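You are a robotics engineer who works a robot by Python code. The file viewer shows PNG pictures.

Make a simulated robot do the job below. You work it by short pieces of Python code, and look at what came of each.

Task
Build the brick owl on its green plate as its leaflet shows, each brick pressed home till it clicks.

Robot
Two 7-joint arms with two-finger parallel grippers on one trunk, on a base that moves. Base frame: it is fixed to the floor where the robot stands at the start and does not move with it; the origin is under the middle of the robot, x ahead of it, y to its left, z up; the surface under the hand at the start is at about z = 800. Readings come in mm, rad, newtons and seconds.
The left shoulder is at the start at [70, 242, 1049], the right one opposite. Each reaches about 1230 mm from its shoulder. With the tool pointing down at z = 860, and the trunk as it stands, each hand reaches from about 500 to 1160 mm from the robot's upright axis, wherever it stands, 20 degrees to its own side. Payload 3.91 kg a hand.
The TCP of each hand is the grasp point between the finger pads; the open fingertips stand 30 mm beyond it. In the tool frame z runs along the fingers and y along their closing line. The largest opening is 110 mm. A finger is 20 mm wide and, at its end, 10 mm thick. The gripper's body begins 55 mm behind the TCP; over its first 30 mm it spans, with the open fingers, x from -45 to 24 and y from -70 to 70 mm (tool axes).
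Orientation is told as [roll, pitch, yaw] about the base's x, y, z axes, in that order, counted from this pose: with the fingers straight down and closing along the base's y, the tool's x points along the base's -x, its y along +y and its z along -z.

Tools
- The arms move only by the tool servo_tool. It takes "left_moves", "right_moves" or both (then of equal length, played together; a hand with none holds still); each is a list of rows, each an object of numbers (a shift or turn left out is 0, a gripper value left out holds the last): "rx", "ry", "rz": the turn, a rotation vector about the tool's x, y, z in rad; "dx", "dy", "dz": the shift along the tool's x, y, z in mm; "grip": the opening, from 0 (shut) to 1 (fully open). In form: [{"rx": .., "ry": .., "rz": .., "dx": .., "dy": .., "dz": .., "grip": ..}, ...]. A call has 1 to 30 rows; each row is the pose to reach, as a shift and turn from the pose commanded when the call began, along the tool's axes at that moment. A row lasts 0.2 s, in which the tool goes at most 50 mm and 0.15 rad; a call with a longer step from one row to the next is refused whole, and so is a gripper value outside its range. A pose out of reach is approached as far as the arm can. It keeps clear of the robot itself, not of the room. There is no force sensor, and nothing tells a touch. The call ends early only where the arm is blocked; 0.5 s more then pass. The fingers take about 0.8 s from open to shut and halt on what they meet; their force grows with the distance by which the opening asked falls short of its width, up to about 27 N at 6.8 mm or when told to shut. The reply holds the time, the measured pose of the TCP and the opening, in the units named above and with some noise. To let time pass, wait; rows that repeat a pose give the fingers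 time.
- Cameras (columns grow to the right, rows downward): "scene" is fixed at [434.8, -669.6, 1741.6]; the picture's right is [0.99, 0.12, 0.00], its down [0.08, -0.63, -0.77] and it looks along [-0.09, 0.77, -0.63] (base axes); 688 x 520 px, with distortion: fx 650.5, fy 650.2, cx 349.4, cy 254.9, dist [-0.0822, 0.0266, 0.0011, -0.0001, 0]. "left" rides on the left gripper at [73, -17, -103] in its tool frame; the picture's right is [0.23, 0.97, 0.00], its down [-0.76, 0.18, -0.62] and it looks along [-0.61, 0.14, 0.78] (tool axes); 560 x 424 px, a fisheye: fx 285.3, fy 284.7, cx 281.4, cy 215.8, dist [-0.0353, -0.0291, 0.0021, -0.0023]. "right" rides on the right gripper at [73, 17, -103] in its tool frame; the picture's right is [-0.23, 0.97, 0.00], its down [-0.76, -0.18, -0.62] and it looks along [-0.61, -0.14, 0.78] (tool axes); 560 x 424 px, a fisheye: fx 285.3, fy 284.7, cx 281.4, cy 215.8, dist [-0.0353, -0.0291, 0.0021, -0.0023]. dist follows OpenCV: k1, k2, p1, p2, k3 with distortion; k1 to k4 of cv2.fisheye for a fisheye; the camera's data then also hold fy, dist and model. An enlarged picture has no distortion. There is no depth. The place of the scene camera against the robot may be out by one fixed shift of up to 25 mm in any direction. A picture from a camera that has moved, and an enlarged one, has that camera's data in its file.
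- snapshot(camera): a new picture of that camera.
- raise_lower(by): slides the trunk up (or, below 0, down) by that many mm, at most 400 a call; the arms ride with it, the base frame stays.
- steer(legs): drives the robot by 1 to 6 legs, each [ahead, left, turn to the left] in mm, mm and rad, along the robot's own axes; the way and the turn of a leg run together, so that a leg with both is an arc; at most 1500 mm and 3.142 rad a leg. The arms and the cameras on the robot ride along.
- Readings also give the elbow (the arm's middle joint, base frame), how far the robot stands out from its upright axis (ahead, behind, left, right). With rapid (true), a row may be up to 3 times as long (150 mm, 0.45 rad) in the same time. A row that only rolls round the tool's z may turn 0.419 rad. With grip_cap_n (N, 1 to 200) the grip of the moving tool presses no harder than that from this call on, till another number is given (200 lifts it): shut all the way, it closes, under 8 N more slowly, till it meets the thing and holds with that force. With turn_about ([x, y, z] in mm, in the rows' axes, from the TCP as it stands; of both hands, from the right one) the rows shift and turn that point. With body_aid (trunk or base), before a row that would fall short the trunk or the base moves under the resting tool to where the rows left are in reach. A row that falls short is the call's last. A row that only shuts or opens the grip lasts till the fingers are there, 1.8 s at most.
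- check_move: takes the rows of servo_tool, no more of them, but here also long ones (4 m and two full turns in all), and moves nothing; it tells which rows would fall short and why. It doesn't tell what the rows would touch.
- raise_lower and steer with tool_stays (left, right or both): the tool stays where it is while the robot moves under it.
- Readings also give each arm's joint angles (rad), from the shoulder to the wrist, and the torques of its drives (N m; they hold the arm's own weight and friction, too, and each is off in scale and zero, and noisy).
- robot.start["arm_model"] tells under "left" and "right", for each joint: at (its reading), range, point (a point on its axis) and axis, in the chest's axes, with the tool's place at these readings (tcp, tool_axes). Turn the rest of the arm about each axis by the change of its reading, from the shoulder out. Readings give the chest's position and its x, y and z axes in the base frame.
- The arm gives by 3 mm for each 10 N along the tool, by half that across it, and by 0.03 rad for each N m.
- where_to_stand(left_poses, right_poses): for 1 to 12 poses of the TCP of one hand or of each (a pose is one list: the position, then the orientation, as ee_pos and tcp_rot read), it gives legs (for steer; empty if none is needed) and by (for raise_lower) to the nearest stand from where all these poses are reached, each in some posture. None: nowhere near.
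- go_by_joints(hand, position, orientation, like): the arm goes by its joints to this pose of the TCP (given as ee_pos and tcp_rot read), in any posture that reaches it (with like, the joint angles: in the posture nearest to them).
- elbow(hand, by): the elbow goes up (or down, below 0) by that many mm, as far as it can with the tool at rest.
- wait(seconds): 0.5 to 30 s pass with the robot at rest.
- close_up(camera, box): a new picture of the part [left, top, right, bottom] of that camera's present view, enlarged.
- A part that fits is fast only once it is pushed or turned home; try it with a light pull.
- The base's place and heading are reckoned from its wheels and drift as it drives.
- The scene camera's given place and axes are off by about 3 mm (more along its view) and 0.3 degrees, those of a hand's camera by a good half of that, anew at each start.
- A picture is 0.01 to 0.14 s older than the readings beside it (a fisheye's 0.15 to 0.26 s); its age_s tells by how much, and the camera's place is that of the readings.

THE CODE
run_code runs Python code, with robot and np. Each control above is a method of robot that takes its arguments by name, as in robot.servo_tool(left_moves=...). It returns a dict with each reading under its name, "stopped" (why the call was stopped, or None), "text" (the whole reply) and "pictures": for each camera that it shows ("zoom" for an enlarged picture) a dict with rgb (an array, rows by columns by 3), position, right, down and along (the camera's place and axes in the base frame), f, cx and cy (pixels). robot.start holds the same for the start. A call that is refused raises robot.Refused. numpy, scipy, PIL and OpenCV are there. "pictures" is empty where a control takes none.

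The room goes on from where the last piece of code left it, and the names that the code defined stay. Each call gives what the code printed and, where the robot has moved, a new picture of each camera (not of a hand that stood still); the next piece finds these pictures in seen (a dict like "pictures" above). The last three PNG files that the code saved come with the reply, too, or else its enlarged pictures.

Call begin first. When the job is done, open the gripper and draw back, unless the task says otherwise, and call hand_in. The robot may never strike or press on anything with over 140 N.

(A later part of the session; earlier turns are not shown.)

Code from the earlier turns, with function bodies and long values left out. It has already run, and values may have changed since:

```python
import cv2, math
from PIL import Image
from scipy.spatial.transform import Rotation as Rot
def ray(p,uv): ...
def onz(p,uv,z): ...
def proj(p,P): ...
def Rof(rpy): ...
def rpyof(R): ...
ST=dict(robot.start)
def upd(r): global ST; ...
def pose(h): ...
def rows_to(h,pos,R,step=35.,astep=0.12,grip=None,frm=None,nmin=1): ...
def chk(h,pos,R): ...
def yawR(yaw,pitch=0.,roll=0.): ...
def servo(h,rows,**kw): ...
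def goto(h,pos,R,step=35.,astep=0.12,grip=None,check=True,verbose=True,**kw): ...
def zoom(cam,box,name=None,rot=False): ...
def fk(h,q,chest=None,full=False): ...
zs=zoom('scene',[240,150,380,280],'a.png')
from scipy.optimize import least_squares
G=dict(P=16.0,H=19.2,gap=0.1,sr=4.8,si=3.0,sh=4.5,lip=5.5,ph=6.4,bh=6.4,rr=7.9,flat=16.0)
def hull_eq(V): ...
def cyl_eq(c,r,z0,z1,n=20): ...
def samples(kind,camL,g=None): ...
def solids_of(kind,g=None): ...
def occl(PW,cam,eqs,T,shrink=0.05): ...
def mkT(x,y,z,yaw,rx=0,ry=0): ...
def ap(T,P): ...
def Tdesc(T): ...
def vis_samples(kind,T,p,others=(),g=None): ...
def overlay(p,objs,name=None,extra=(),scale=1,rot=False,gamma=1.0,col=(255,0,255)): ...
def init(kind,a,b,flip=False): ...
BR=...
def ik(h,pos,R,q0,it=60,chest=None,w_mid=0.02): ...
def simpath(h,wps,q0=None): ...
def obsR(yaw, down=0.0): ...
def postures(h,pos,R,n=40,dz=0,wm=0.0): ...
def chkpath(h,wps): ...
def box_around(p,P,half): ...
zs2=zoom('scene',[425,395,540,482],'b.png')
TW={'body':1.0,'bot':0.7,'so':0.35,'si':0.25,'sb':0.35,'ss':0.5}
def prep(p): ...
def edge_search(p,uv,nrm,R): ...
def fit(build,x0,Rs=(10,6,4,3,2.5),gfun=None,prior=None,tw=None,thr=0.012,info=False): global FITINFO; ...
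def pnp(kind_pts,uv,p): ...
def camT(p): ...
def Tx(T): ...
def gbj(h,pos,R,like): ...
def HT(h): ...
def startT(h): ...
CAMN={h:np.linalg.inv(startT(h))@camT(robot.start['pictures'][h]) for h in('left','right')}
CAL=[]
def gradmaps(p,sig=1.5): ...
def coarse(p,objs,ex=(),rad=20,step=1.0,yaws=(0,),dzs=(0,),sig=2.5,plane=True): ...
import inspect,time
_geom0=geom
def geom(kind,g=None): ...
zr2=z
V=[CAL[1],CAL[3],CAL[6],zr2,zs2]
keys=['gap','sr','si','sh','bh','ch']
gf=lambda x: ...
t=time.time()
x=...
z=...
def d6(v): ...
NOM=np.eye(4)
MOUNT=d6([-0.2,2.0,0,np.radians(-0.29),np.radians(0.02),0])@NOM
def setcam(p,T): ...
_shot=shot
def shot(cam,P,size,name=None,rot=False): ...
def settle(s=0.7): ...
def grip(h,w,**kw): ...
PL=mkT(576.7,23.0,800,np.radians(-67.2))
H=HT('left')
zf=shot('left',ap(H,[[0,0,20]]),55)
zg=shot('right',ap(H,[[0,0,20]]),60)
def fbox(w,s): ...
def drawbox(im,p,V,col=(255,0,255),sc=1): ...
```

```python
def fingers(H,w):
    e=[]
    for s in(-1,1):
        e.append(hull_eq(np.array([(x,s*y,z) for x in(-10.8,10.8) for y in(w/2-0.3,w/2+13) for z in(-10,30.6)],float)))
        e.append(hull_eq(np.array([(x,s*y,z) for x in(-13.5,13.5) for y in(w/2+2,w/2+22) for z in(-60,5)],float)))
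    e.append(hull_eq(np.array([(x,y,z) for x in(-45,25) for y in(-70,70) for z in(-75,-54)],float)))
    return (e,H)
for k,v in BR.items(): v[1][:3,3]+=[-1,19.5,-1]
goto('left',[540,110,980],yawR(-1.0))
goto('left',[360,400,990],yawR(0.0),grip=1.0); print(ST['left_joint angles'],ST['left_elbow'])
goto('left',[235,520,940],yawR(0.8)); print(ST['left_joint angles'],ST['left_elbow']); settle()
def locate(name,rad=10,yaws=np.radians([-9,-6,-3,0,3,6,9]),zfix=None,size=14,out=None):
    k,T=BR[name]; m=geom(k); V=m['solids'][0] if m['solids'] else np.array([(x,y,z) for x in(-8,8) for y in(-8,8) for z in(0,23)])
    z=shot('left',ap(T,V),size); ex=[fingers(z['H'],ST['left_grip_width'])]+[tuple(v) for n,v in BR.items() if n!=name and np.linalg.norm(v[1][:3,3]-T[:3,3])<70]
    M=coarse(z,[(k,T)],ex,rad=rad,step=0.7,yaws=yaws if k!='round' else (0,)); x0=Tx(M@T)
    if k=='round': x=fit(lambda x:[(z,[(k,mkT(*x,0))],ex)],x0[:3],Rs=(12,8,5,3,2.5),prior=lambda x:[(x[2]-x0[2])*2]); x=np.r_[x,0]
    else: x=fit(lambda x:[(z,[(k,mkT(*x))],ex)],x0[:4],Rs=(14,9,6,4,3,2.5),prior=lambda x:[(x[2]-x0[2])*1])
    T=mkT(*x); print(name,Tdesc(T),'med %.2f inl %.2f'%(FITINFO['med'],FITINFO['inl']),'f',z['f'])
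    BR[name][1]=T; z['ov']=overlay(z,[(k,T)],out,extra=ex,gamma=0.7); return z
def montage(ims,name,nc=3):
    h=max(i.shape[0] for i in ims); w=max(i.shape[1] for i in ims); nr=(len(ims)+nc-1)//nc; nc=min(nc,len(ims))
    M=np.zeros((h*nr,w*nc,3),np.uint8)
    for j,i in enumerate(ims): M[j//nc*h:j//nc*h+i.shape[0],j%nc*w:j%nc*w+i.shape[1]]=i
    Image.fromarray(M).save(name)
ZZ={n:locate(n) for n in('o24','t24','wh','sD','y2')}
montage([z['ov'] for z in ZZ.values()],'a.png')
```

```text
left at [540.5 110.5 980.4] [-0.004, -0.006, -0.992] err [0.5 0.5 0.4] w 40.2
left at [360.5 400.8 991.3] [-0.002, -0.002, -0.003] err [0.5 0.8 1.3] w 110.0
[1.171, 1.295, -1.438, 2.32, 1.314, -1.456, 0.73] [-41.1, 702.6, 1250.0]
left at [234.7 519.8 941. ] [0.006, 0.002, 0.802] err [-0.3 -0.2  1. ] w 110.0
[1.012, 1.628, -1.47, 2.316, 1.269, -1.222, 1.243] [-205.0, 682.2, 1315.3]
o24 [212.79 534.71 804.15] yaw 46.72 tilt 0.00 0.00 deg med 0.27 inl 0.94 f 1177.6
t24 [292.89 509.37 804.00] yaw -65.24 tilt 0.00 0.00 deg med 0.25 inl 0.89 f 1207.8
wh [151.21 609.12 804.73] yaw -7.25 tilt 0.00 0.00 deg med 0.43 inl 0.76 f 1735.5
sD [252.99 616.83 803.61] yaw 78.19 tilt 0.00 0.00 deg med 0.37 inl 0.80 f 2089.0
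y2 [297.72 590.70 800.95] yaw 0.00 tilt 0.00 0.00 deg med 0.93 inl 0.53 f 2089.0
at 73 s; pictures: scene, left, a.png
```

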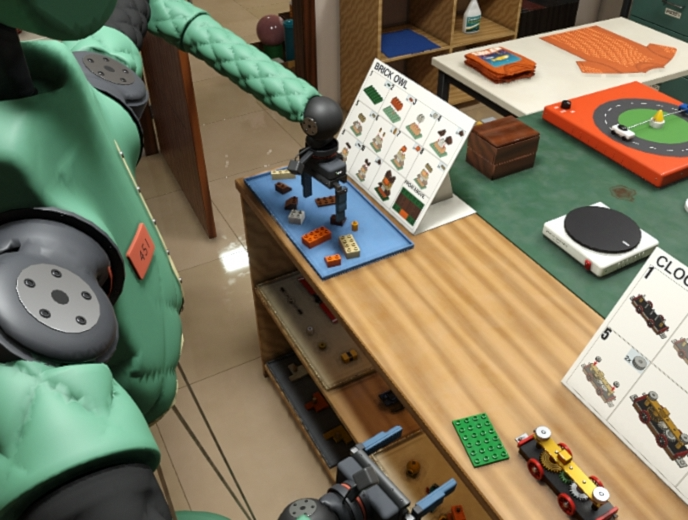

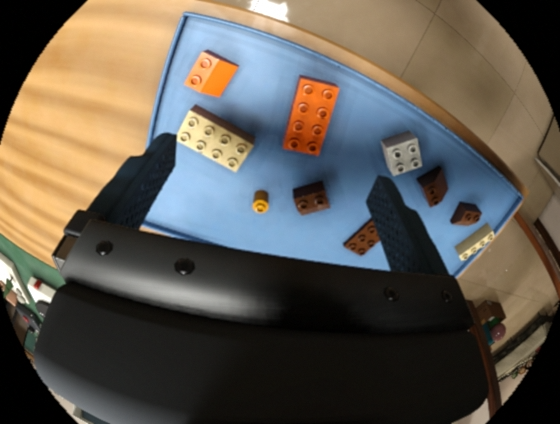

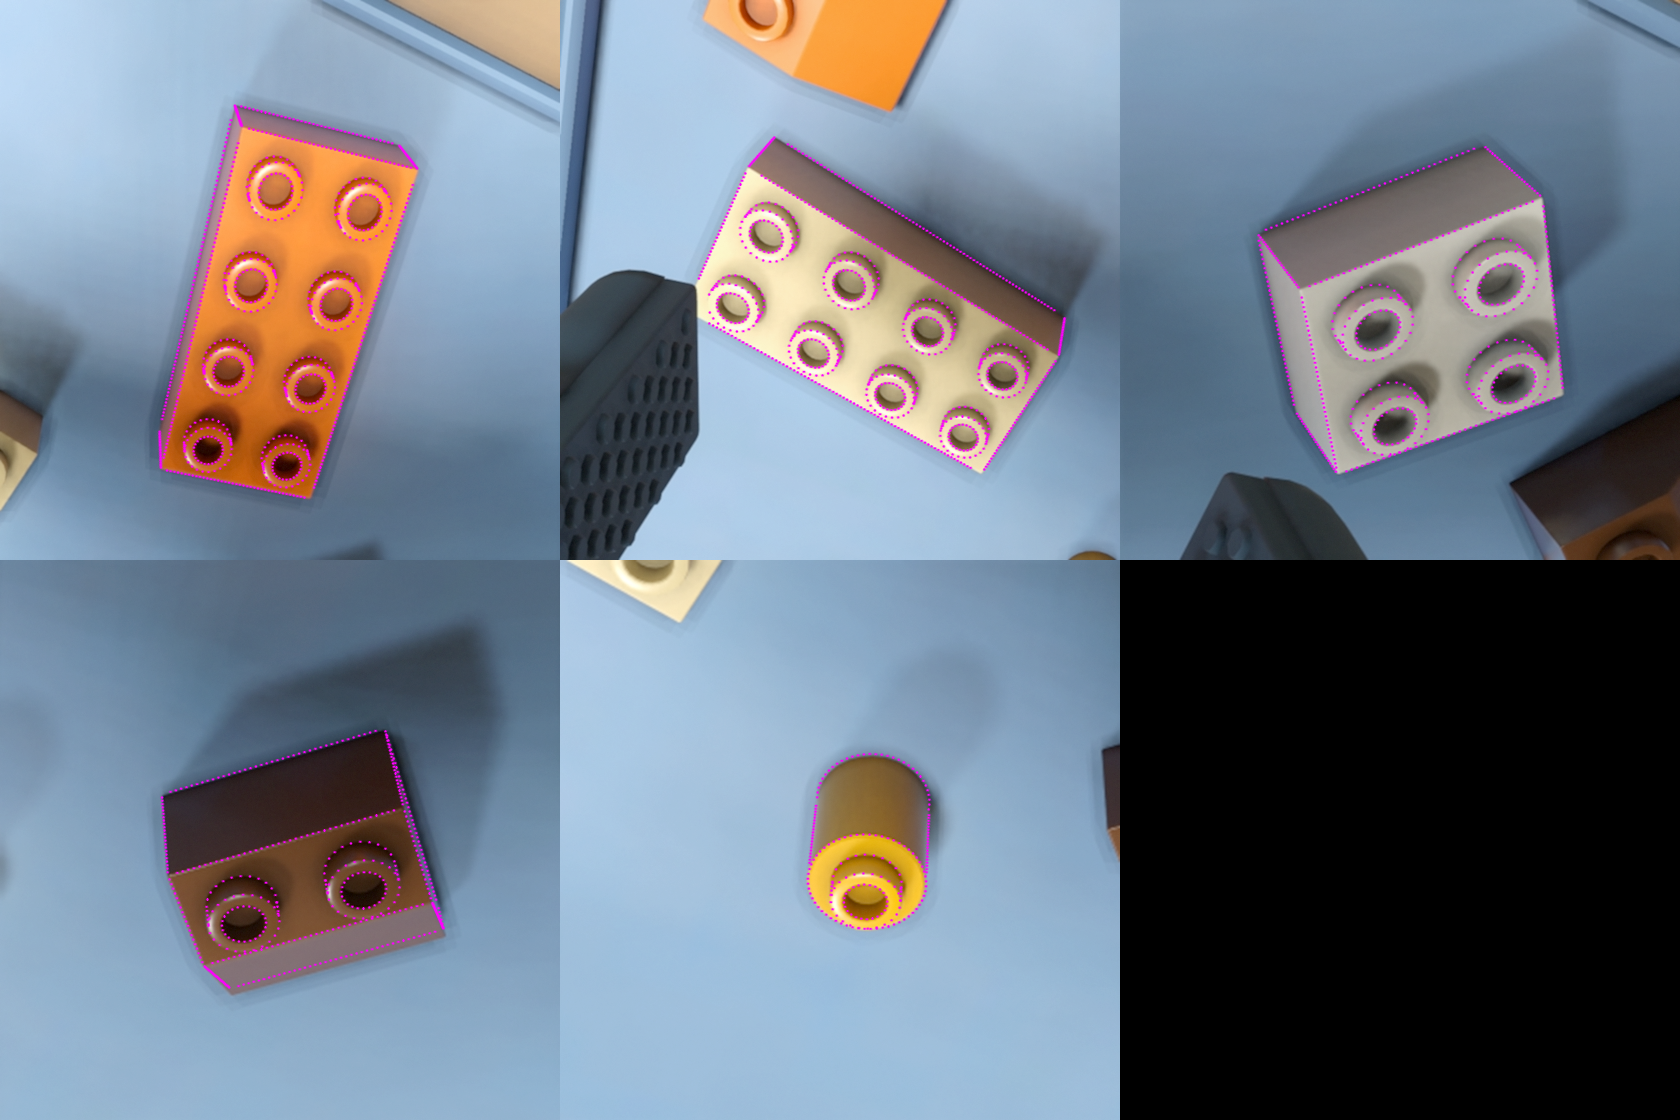

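```python
keys=['H','lip','flat','rr','gap','sh','sr']
gf=lambda x:dict(G,**dict(zip(keys,x[:len(keys)])))
names=list(ZZ); nk=len(keys)
def build(x):
    return [(ZZ[n],[(BR[n][0],mkT(x[nk+1+3*i],x[nk+2+3*i],x[nk],x[nk+3+3*i]))],[fingers(ZZ[n]['H'],110)]) for i,n in enumerate(names)]
G['lip']=6.5; G['rr']=7.7
x=fit(build,np.r_[[G[k] for k in keys],804,np.concatenate([Tx(BR[n][1])[[0,1,3]] for n in names])],Rs=(8,5,3,2.5),gfun=gf,info=True,prior=lambda x:[x[-1]])
print(dict(zip(keys,x[:nk].round(2))),x[nk:])
```

```text
n 3018 med 0.28 px inl 0.87
{'H': np.float64(18.91), 'lip': np.float64(6.78), 'flat': np.float64(15.97), 'rr': np.float64(7.62), 'gap': np.float64(0.24), 'sh': np.float64(4.23), 'sr': np.float64(4.62)} [804.05 212.81 534.85   0.82 293.01 509.43  -1.14 151.02 609.76  -0.13 252.94 616.77   1.36 297.18 589.98  -0.  ]
at 73 s; pictures: none, as the robot has not moved
```

```python
G.update(H=19.05,lip=6.7,rr=7.62,gap=0.27,sh=4.27,sr=4.6)
ZT=803.5
def rel(h,M,n=None,step=12.,grip=None,hold=0,**kw):
    """relative move, M in the tool's frame"""
    d=M[:3,3]; w=Rot.from_matrix(M[:3,:3]).as_rotvec()
    n=n or max(1,int(np.ceil(max(np.linalg.norm(d)/step,np.linalg.norm(w)/0.1))))
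    rows=[]
    for s in list(np.arange(1,n+1)/n)+[1]*hold:
        row=dict(dx=float(d[0]*s),dy=float(d[1]*s),dz=float(d[2]*s),rx=float(w[0]*s),ry=float(w[1]*s),rz=float(w[2]*s))
        if grip is not None: row['grip']=float(grip)
        rows.append(row)
    return servo(h,rows,**kw)
def tr(x=0,y=0,z=0):
    T=np.eye(4); T[:3,3]=[x,y,z]; return T
def graspT(gx=0,gy=0,gyaw=0,tip=7.):
    """tool pose in the brick's frame"""
    T=np.eye(4); T[:3,:3]=yawR(gyaw); T[:3,3]=[gx,gy,tip+30]; return T
def approach(name,Gr,w,hover=32):
    k,T=BR[name]; T=T.copy(); T[2,3]=ZT; Hd=T@Gr
    goto('left',Hd[:3,3]+[0,0,hover],Hd[:3,:3],grip=w/110.,step=25); settle()
    z=locate(name,rad=5,yaws=np.radians([-3,0,3])); ims=[z['ov']]
    T=BR[name][1].copy(); Hd=tr(0,0,0)@T@Gr; Hd[2,3]=ZT+Gr[2,3]
    rel('left',np.linalg.inv(z['H'])@tr(0,0,14)@Hd); settle()
    z=locate(name,rad=3,yaws=(0,)); ims.append(z['ov'])
    T=BR[name][1].copy(); Hd=T@Gr; Hd[2,3]=(Hd[2,3]+ZT+Gr[2,3])/2
    rel('left',np.linalg.inv(z['H'])@Hd,step=7); settle()
    z=locate(name,rad=2,yaws=(0,)); ims.append(z['ov'])
    print('tool in brick frame',Tdesc(np.linalg.inv(BR[name][1])@z['H']@np.diag([-1.,1,-1,1])),'reading',pose('left')[0])
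    montage(ims,'a.png'); return z
Gr=graspT()
z=approach('o24',Gr,50)
```

```text
left at [212.4 535.8 871.7] [-0.001, -0.002, 0.813] err [-0.39  1.09 -0.8 ] w 49.9
o24 [212.31 535.23 804.24] yaw 46.56 tilt 0.00 0.00 deg med 0.34 inl 0.91 f 926.2
o24 [213.23 534.61 804.42] yaw 46.50 tilt 0.00 0.00 deg med 0.36 inl 0.90 f 869.1
o24 [213.04 534.86 803.43] yaw 46.56 tilt 0.00 0.00 deg med 0.36 inl 0.90 f 801.8
tool in brick frame [-0.16 -0.03 36.00] yaw 0.04 tilt -0.10 -0.09 deg reading [212.9 534.8 837.9]
at 78 s; pictures: scene, left, a.png
```

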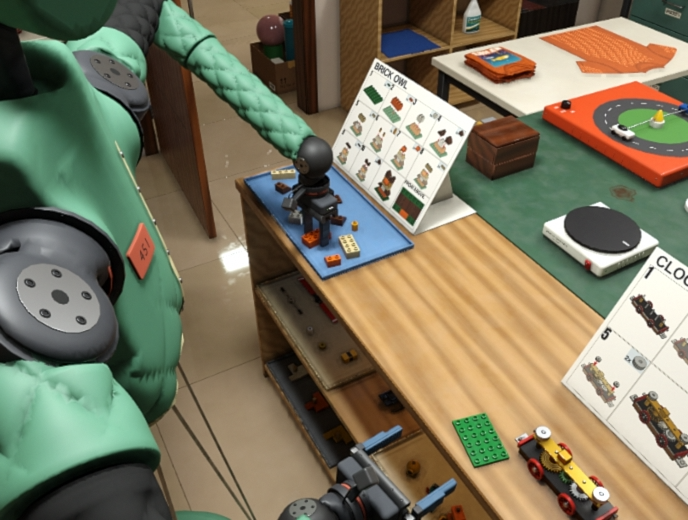

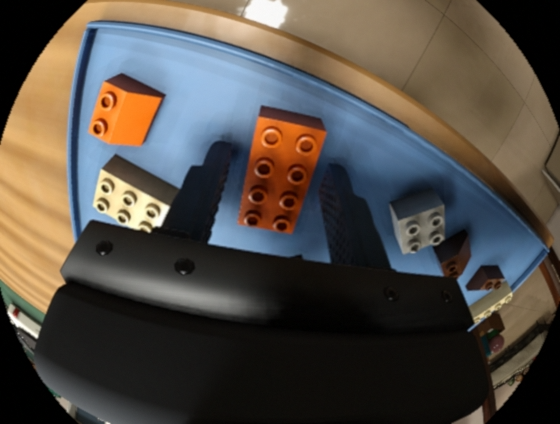

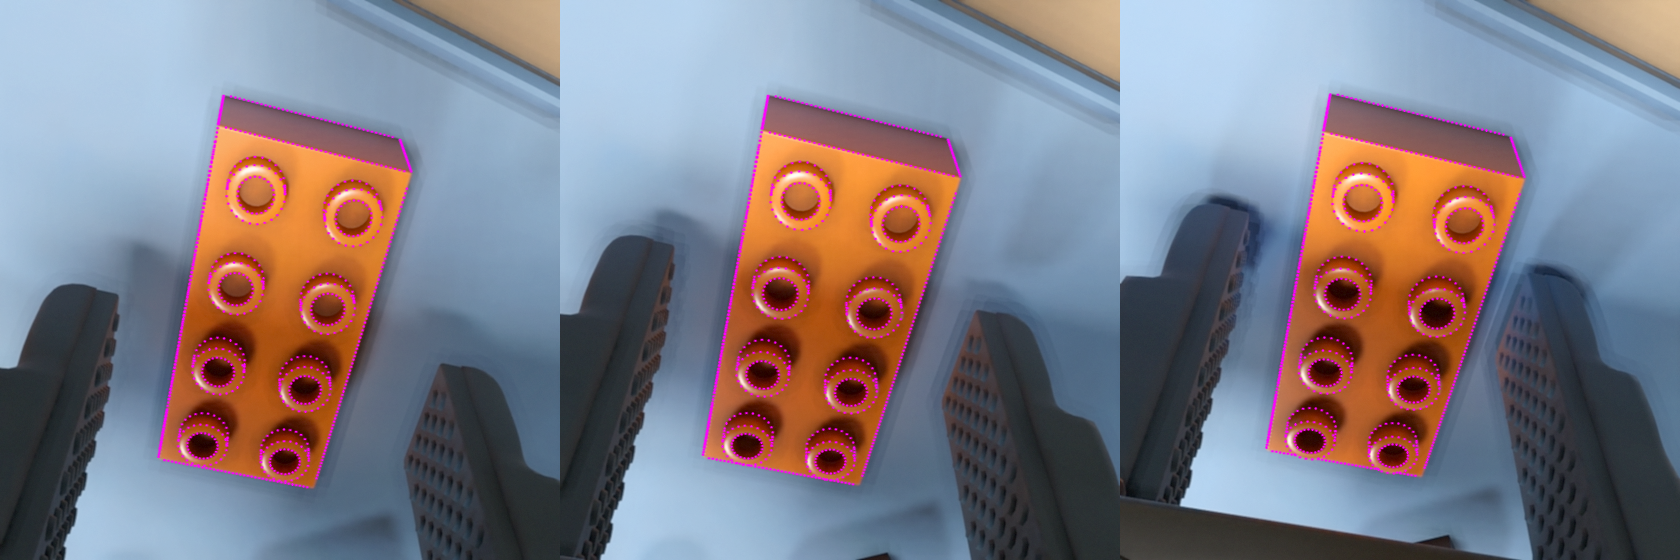

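```python
FL=np.diag([-1.,1,-1,1])
def bbox(k):
    m=geom(k); return m['solids'][0] if m['solids'] else np.array([(x,y,z) for x in(-8,8) for y in(-8,8) for z in(0,23)],float)
HELD={}
def inhand(out=None,Rs=(12,8,5,3,2.5),free=True):
    k=HELD['kind']; H=HT('left'); z=shot('left',ap(H@HELD['T'],bbox(k)),12); H=z['H']; ex=[fingers(H,ST['left_grip_width'])]
    T0=H@HELD['T']
    def pr(x): return [x[3]*60,x[4]*60,x[5]*(3000 if k=='round' else 5)]
    x=fit(lambda x:[(z,[(k,T0@d6(x))],ex)],np.zeros(6),Rs=Rs,prior=pr)
    HELD['T']=HELD['T']@d6(x); print('in hand',Tdesc(FL@HELD['T']),'med %.2f inl %.2f'%(FITINFO['med'],FITINFO['inl']),'w',ST['left_grip_width'])
    z['ov']=overlay(z,[(k,H@HELD['T'])],out,extra=ex,gamma=0.7); return z
def take(name,z,dz=0,lift=45,**kw):
    k,T=BR[name]; HELD.update(name=name,kind=k,T=np.linalg.inv(z['H'])@T)
    if dz: rel('left',tr(0,0,-dz)); HELD['T']=tr(0,0,dz)@HELD['T']
    servo('left',[dict(grip=0.0)],**kw); settle(0.5); print('closed',ST['left_grip_width'])
    rel('left',tr(0,0,-lift),step=10); settle()
    BR.pop(name); return inhand('a.png')
z=take('o24',z,dz=1)
```

```text
closed 30.5
in hand [-0.46 0.02 -36.14] yaw 0.12 tilt 0.54 -0.02 deg med 0.34 inl 0.87 w 30.5
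at 82 s; pictures: scene, left, a.png
```

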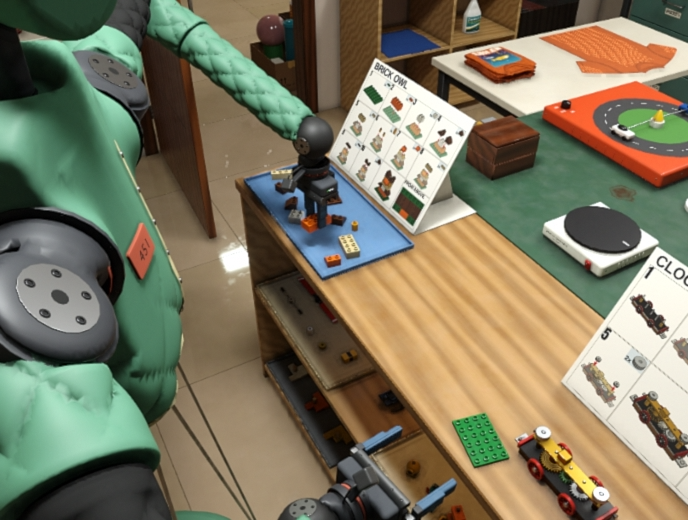

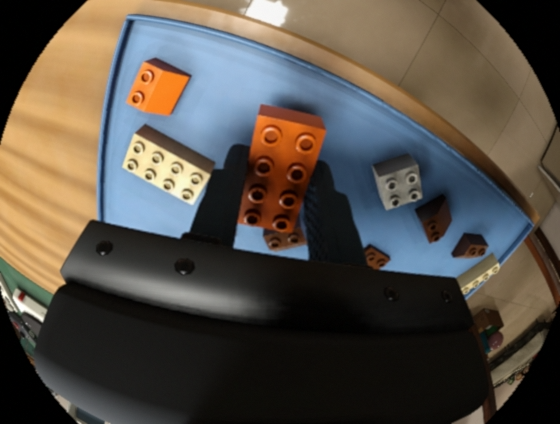

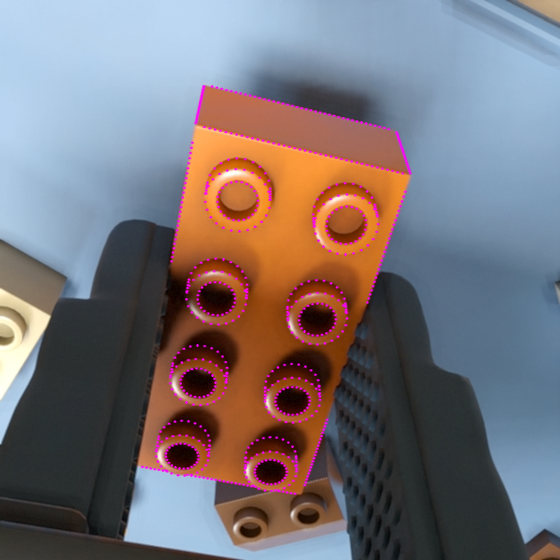

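```python
_sol=solids_of; _SC={}
def solids_of(kind,g=None):
    key=(kind,tuple((g or G).values()))
    if key not in _SC: _SC[key]=_sol(kind,g)
    return _SC[key]
STRUCT=[('base',np.eye(4))]
ROFF=np.eye(4); ROFF[:3,3]=[2.0,2.5,-1.5]   # plate as the right camera sees it, against the left
PLR=ROFF@PL
def to_plate(Hd):
    p,R=pose('left'); 
    goto('left',[p[0],p[1],max(p[2],960)],R,verbose=False)
    ymid=(rpyof(R)[2]+rpyof(Hd[:3,:3])[2])/2
    goto('left',[380,370,1000],yawR(ymid),verbose=False)
    goto('left',[Hd[0,3]-15,Hd[1,3]+40,max(980,Hd[2,3]+30)],Hd[:3,:3],verbose=False)
    print(ST['left_joint angles'],ST['left_elbow'])
def measure(Tt,first=False,out='a.png',top=4,size=12,use=('left','right'),quiet=False):
    """Tt: seat of the held brick in the plate's frame. Gives the brick's pose against its seat."""
    global PL,PLR
    k=HELD['kind']; w=ST['left_grip_width']; H0=HT('left')
    S=STRUCT; Sb=np.concatenate([ap(T,bbox(kk)) for kk,T in S[-top:]])
    zl=shot('left',np.r_[ap(PL,Sb),ap(H0@HELD['T'],bbox(k))],size); H=zl['H']; Tb=H@HELD['T']; Rel=np.linalg.inv(PL)@Tb
    zr=shot('right',np.r_[ap(PLR,Sb),ap(PLR@Rel,bbox(k))],size)
    def sc(P): return [(kk,P@T) for kk,T in S]
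    fl=fingers(H,w); PL0=PL.copy(); PR0=PLR.copy()
    if first:
        PL0=coarse(zl,sc(PL0)[::-1],[fl,(k,Tb)],rad=4,step=0.4)@PL0
        Rel=np.linalg.inv(PL0)@Tb
    Hrel=np.linalg.inv(HELD['T'])
    if first: PR0=coarse(zr,sc(PR0)[::-1],[(fl[0],PR0@Rel@Hrel),(k,PR0@Rel)],rad=3,step=0.4)@PR0
    # x: plate in left view (6), brick in hand (6), plate in right view (6)
    def parts(x):
        P=PL0@d6(x[:6]); B=Tb@d6(x[6:12]); Pr=PR0@d6(x[12:18]); return P,B,Pr,np.linalg.inv(P)@B
    def pr(x): return np.r_[x[:3]*0.3,x[3:6]*100,x[6:9]*0.5,x[9:12]*[100,100,3000 if k=='round' else 100],x[12:15]*0.3,x[15:18]*100]
    def bl(x):
        P,B,Pr,Rl=parts(x); return [(zl,sc(P)+[(k,B)],[fl])]
    def both(x):
        P,B,Pr,Rl=parts(x); return bl(x)+[(zr,sc(Pr)+[(k,Pr@Rl)],[(fl[0],Pr@Rl@Hrel)])]
    x=fit(bl,np.zeros(18),Rs=(10,6,3),prior=pr); El=np.linalg.inv(Tt)@parts(x)[3]
    if 'right' in use: x=fit(both,x,Rs=(6,4,2.5,2.5),prior=pr)
    P,B,Pr,Rl=parts(x); E=np.linalg.inv(Tt)@Rl
    Ew=Rl@np.linalg.inv(Tt); Ew[:3,3]=Rl[:3,3]-Tt[:3,3]
    print('offset (plate axes)',Tdesc(Ew),'| left only',(Tt[:3,:3]@El[:3,3]),'med %.2f inl %.2f'%(FITINFO['med'],FITINFO['inl']))
    PL,PLR=P,Pr; HELD['T']=np.linalg.inv(H)@B
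    if not quiet: print('   plate',Tdesc(PL),'| right',PLR[:3,3],'| in hand',Tdesc(FL@HELD['T']),'| tcp',pose('left')[0])
    ims=[overlay(p,o,extra=ex,gamma=0.7) for p,o,ex in both(x)]
    if out: montage(ims,out)
    return dict(E=E,Ew=Ew,H=H,P=P,B=B,Rl=Rl,zl=zl,zr=zr,ims=ims)
def correct(m,Tt,dz,gain=1.0,n=None,tilt=True):
    Bd=m['P']@tr(0,0,dz)@Tt; E=np.linalg.inv(m['B'])@Bd
    w=Rot.from_matrix(E[:3,:3]).as_rotvec()
    if HELD['kind']=='round': w[2]=0
    if not tilt: w[:2]=0
    E=d6(np.r_[E[:3,3],w]*gain)
    M=np.linalg.inv(m['H'])@m['B']@E@np.linalg.inv(m['B'])@m['H']
    rel('left',M,n=n,step=6); settle()
BH=G['bh']; LH=19.1
Tt=tr(0,0,BH)
Hd=PL@tr(0,0,22)@Tt@np.linalg.inv(HELD['T'])
to_plate(Hd); goto('left',Hd[:3,3],Hd[:3,:3],step=25); settle()
t=time.time(); m=measure(Tt,first=True); print(time.time()-t)
```

```text
[1.307, 0.489, -1.539, 1.997, 1.319, -1.578, 0.026] [340.1, 518.1, 1178.7]
left at [575.1  22.  863.7] [-0.009, 0.002, -1.175] err [-2.08 -0.69 -0.49] w 30.5
offset (plate axes) [-0.43 -0.37 23.09] yaw 0.03 tilt -0.66 0.18 deg | left only [-0.91 -0.92 23.87] med 0.39 inl 0.90
   plate [575.97 22.38 799.26] yaw -67.05 tilt 0.50 0.01 deg | right [579.1   27.5  798.08] | in hand [-0.58 -0.02 -36.15] yaw 0.29 tilt 0.38 0.06 deg | tcp [575.1  22.3 863.9]
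9.073158025741577
at 92 s; pictures: scene, left, a.png
```

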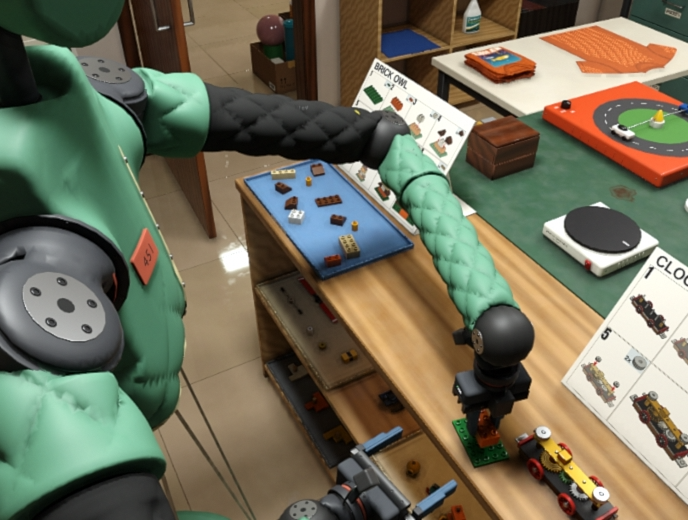

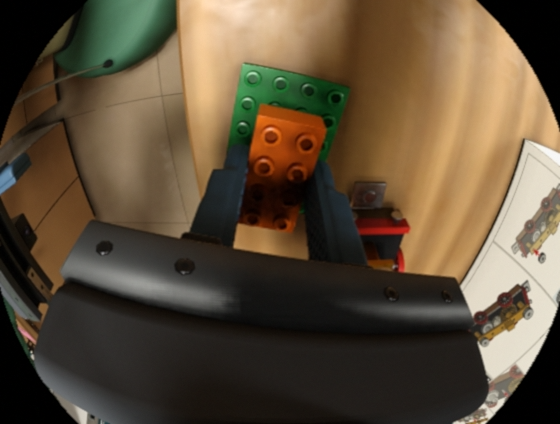

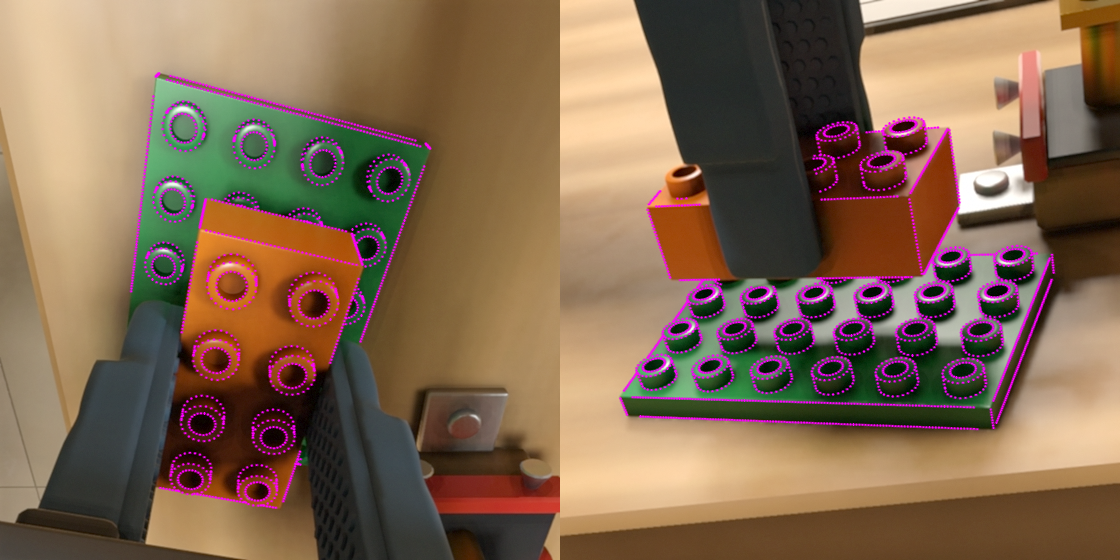

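```python
correct(m,Tt,8); m=measure(Tt)
correct(m,Tt,6); m=measure(Tt)
```

```text
offset (plate axes) [-0.14 -0.09 8.01] yaw 0.02 tilt -0.19 0.16 deg | left only [-0.46 -0.26  8.75] med 0.39 inl 0.88
   plate [576.54 22.90 800.43] yaw -66.95 tilt 0.37 -0.05 deg | right [578.75  27.01 798.32] | in hand [-0.56 -0.02 -36.20] yaw 0.32 tilt 0.26 0.08 deg | tcp [576.7  23.4 850. ]
offset (plate axes) [-0.04 0.08 5.75] yaw 0.05 tilt -0.08 0.17 deg | left only [-0.28 -0.01  6.28] med 0.38 inl 0.87
   plate [576.60 23.34 800.08] yaw -66.98 tilt 0.28 -0.09 deg | right [578.85  27.18 798.3 ] | in hand [-0.58 -0.03 -36.16] yaw 0.34 tilt 0.25 0.08 deg | tcp [576.3  24.5 847.8]
at 95 s; pictures: scene, left, a.png
```

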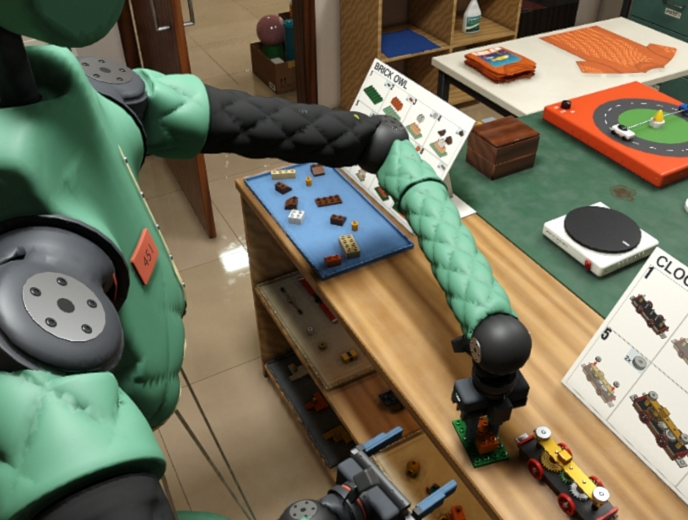

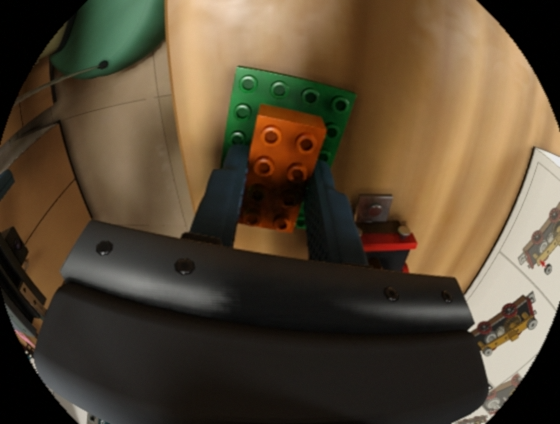

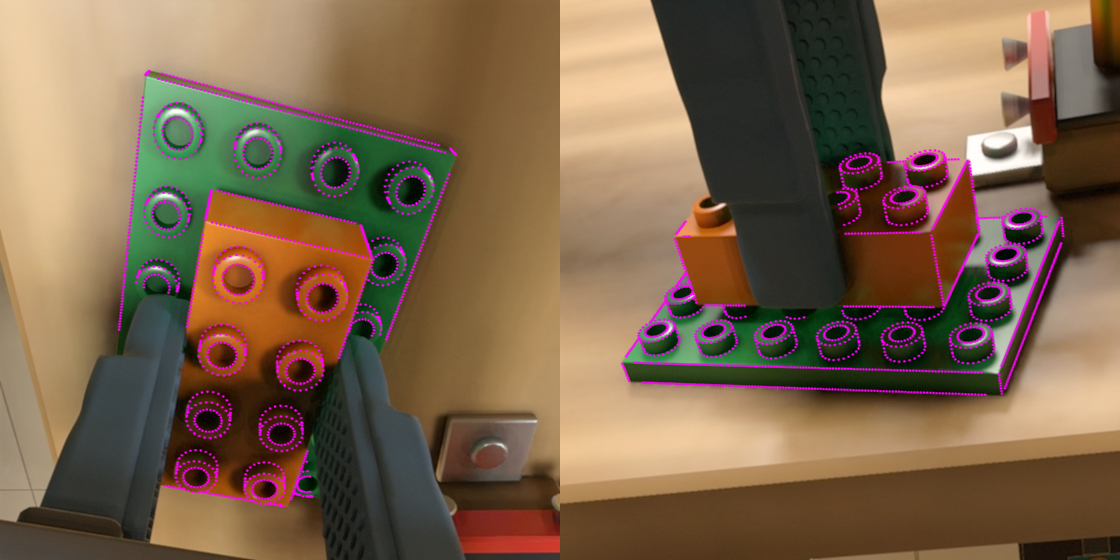

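```python
def force(t0,h='left'):
    P,T,pts,axs=fk(h,ST[h+'_joint angles'],full=True); J=np.cross(axs,P-pts)/1000
    return np.linalg.lstsq(J,np.array(ST[h+'_joint torques'])-t0,rcond=None)[0]
def press(m,Tt,steps):
    global CMDZ
    for s in steps:
        d=m['H'][:3,:3].T@(-m['P'][:3,2])*s
        rel('left',tr(*d),step=1.5); settle(); CMDZ-=s
        print('commanded height %.1f'%CMDZ,'force',force(TQ0)); m=measure(Tt)
    return m
CMDZ=m['Ew'][2,3]; TQ0=np.array(ST['left_joint torques'])
m=press(m,Tt,[3,3,3])
```

```text
commanded height 2.8 force [ 0.78 -0.16 -1.11]
offset (plate axes) [-0.10 0.10 3.54] yaw 0.18 tilt -0.04 0.17 deg | left only [-0.3   0.06  3.98] med 0.38 inl 0.88
   plate [577.06 22.86 799.72] yaw -67.16 tilt 0.18 -0.07 deg | right [578.76  26.86 798.4 ] | in hand [-0.57 -0.03 -36.21] yaw 0.31 tilt 0.22 0.08 deg | tcp [576.7  23.5 844.9]
commanded height -0.2 force [ 1.73 -0.08 -9.4 ]
offset (plate axes) [-0.09 0.09 3.29] yaw 0.20 tilt -0.07 0.15 deg | left only [-0.31  0.05  3.77] med 0.39 inl 0.87
   plate [577.20 22.49 799.69] yaw -67.15 tilt 0.12 -0.06 deg | right [579.05  26.52 798.38] | in hand [-0.56 -0.03 -36.21] yaw 0.33 tilt 0.20 0.08 deg | tcp [576.9  23.2 844.6]
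commanded height -3.2 force [  3.11  -0.69 -17.89]
offset (plate axes) [-0.08 0.12 2.93] yaw 0.19 tilt -0.11 0.17 deg | left only [-0.28  0.08  3.35] med 0.39 inl 0.88
   plate [576.78 22.80 800.46] yaw -67.21 tilt 0.19 -0.11 deg | right [579.04  26.47 798.36] | in hand [-0.57 -0.03 -36.17] yaw 0.32 tilt 0.24 0.08 deg | tcp [577.   23.5 845.1]
at 99 s; pictures: scene, a.png
```

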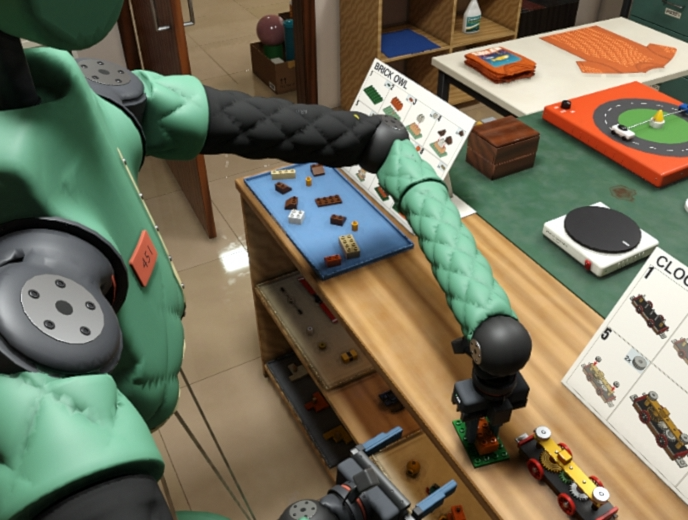

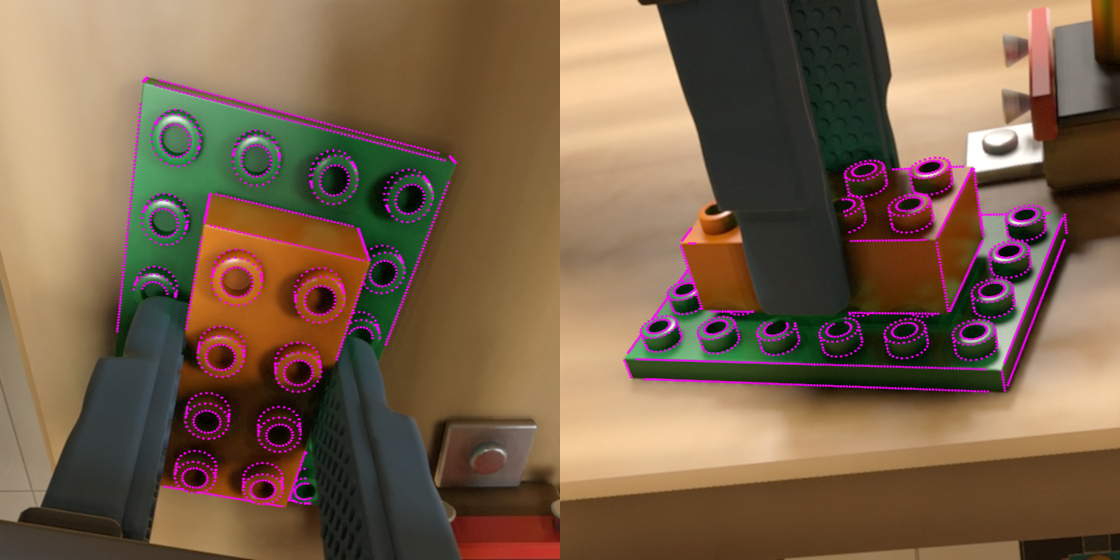

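```python
m=press(m,Tt,[3,3])
```

```text
commanded height -6.2 force [  2.79  -0.26 -17.39]
offset (plate axes) [-0.06 0.14 0.13] yaw 0.14 tilt -0.15 0.09 deg | left only [-0.23  0.14  0.43] med 0.39 inl 0.88
   plate [576.99 22.63 799.96] yaw -67.13 tilt 0.23 -0.15 deg | right [579.28  26.63 798.26] | in hand [-0.51 -0.02 -36.17] yaw 0.28 tilt 0.26 -0.04 deg | tcp [577.4  23.  841.8]
commanded height -9.2 force [  3.98  -1.32 -25.94]
offset (plate axes) [-0.06 0.13 0.12] yaw 0.14 tilt -0.12 0.08 deg | left only [-0.21  0.14  0.44] med 0.38 inl 0.88
   plate [577.04 22.65 800.00] yaw -67.13 tilt 0.21 -0.13 deg | right [579.23  26.53 798.3 ] | in hand [-0.53 -0.02 -36.14] yaw 0.28 tilt 0.27 -0.02 deg | tcp [577.4  23.  841.8]
at 102 s; pictures: scene, a.png
```

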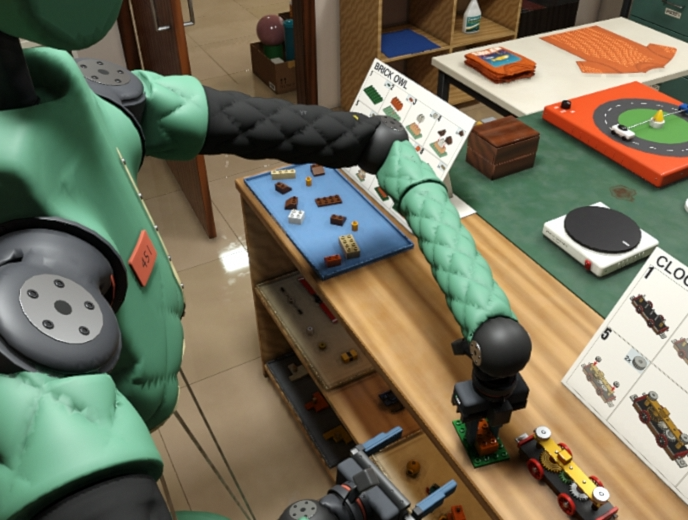

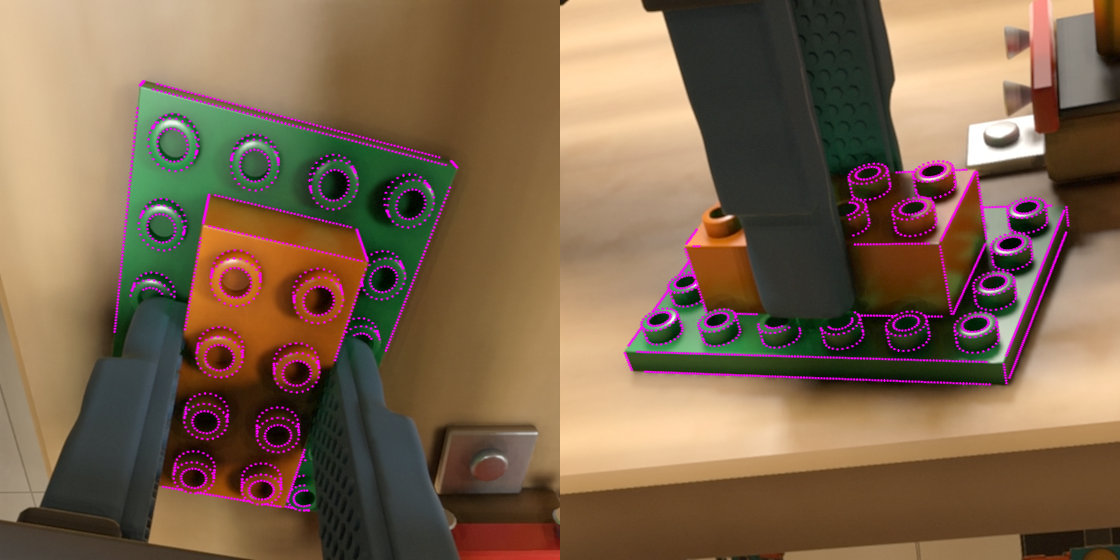

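```python
m=press(m,Tt,[-9.2,-2,2.3])
```

```text
commanded height -0.0 force [ 0.33 -0.21 -1.4 ]
offset (plate axes) [-0.07 0.13 0.13] yaw 0.17 tilt -0.08 0.10 deg | left only [-0.22  0.15  0.46] med 0.38 inl 0.88
   plate [577.12 22.96 799.83] yaw -67.29 tilt 0.42 -0.08 deg | right [578.88  26.38 798.53] | in hand [-0.53 -0.02 -36.15] yaw 0.28 tilt 0.22 -0.01 deg | tcp [576.9  22.8 842. ]
commanded height 2.0 force [0.36 0.32 0.07]
offset (plate axes) [-0.07 0.13 0.13] yaw 0.17 tilt -0.07 0.14 deg | left only [-0.22  0.15  0.48] med 0.38 inl 0.86
   plate [576.96 23.36 800.74] yaw -67.30 tilt 0.46 -0.15 deg | right [578.63  26.38 799.23] | in hand [-0.53 -0.02 -36.15] yaw 0.27 tilt 0.21 -0.01 deg | tcp [576.5  23.2 843.3]
commanded height -0.3 force [-0.63  0.2  -3.24]
offset (plate axes) [-0.07 0.13 0.14] yaw 0.15 tilt -0.11 0.11 deg | left only [-0.23  0.14  0.42] med 0.38 inl 0.88
   plate [575.83 23.49 800.43] yaw -67.21 tilt 0.42 -0.06 deg | right [578.02  26.91 798.55] | in hand [-0.54 -0.01 -36.17] yaw 0.26 tilt 0.19 0.04 deg | tcp [575.7  24.1 842.7]
at 108 s; pictures: scene, a.png
```

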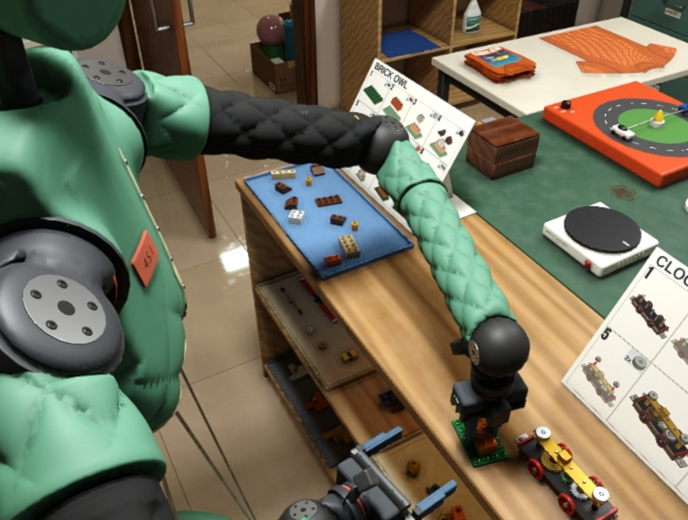

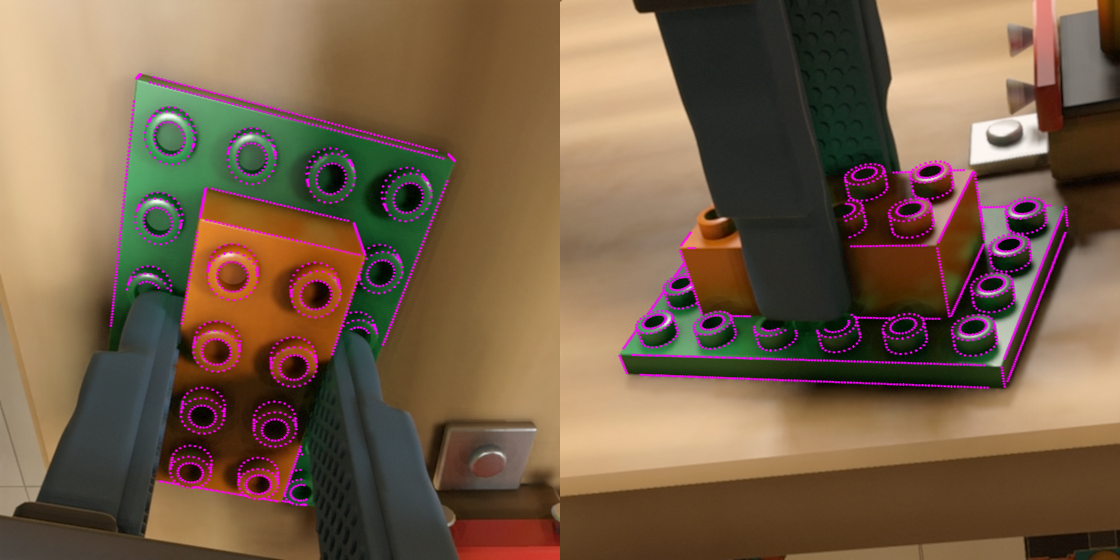

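```python
def release(Tt,w=48,up=40):
    servo('left',[dict(grip=w/110.)]); settle(0.5)
    rel('left',tr(0,0,-up),step=8); settle(0.5)
    STRUCT.append((HELD['kind'],Tt)); HELD.clear()
def to_tray(pos,yaw,grip=None):
    p,R=pose('left')
    goto('left',[p[0]-15,p[1]+40,max(p[2],990)],R,verbose=False)
    goto('left',[380,370,1000],yawR((rpyof(R)[2]+yaw)/2),verbose=False,grip=grip)
    goto('left',pos,yawR(yaw)); print(ST['left_joint angles'],ST['left_elbow']); settle()
release(Tt)
zz=shot('right',ap(PLR,[[0,0,15]]),65,'b.png')
to_tray([135,700,950],0.62,grip=1.0)
ZZ={n:locate(n,rad=6) for n in('wh','sC','sB','t14','y1','sA','pl')}
ov=shot('left',[[60,740,803],[190,560,803],[180,860,803]],40)
montage([z['ov'] for z in ZZ.values()]+[ov['rgb']],'a.png',4)
```

```text
left at [135.2 701.5 951.5] [0.002, 0.005, 0.616] err [0.2 1.5 1.5] w 109.9
[1.101, 1.874, -1.552, 2.089, 1.47, -1.131, 0.553] [-311.1, 630.4, 1364.1]
wh [151.66 609.77 803.71] yaw -7.18 tilt 0.00 0.00 deg med 0.29 inl 0.83 f 1065.2
sC [127.02 667.53 803.74] yaw -175.11 tilt 0.00 0.00 deg med 0.35 inl 0.90 f 1391.0
sB [92.33 738.49 803.70] yaw 52.28 tilt 0.00 0.00 deg med 0.33 inl 0.82 f 1896.0
t14 [80.06 798.01 804.31] yaw 13.52 tilt 0.00 0.00 deg med 0.31 inl 0.87 f 1459.4
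y1 [153.47 771.99 802.45] yaw 0.00 tilt 0.00 0.00 deg med 0.88 inl 0.54 f 2089.0
sA [167.14 834.03 802.94] yaw -62.94 tilt 0.00 0.00 deg med 0.23 inl 0.83 f 2089.0
pl [216.93 698.11 803.59] yaw 24.41 tilt 0.00 0.00 deg med 0.28 inl 0.83 f 1524.4
at 119 s; pictures: scene, left, b.png
```

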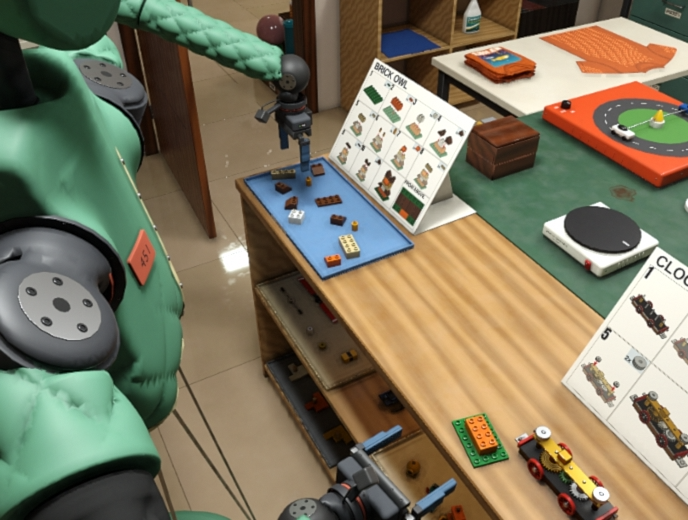

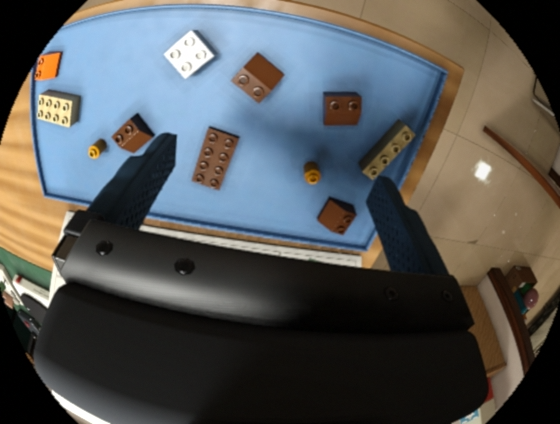

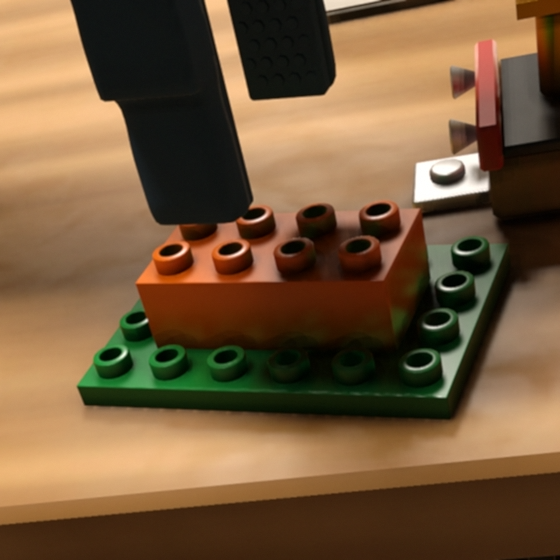

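```python
montage([z['ov'] for z in list(ZZ.values())[1:]],'a.png',3)
pl=seen['left']; 
rim=onz(pl,[[446,71],[366,250],[45,196],[150,7],[330,21]],812); print(rim)
print(onz(zs,[[81,113],[395,27],[398,510]],812)+[-2.5,23,0])
print('leaflet foot',onz(pl,[[361,256],[140,226]],801))
print('leaflet top', )
```

```text
[[-19.03 764.23 812.  ]
 [171.81 904.73 812.  ]
 [443.1  537.55 812.  ]
 [145.23 540.69 812.  ]
 [ 49.48 665.36 812.  ]]
[[-19.83 769.63 812.  ]
 [171.92 905.08 812.  ]
 [250.85 397.1  812.  ]]
leaflet foot [[186.77 921.7  801.  ]
 [368.98 687.58 801.  ]]
leaflet top
at 119 s; pictures: a.png
```

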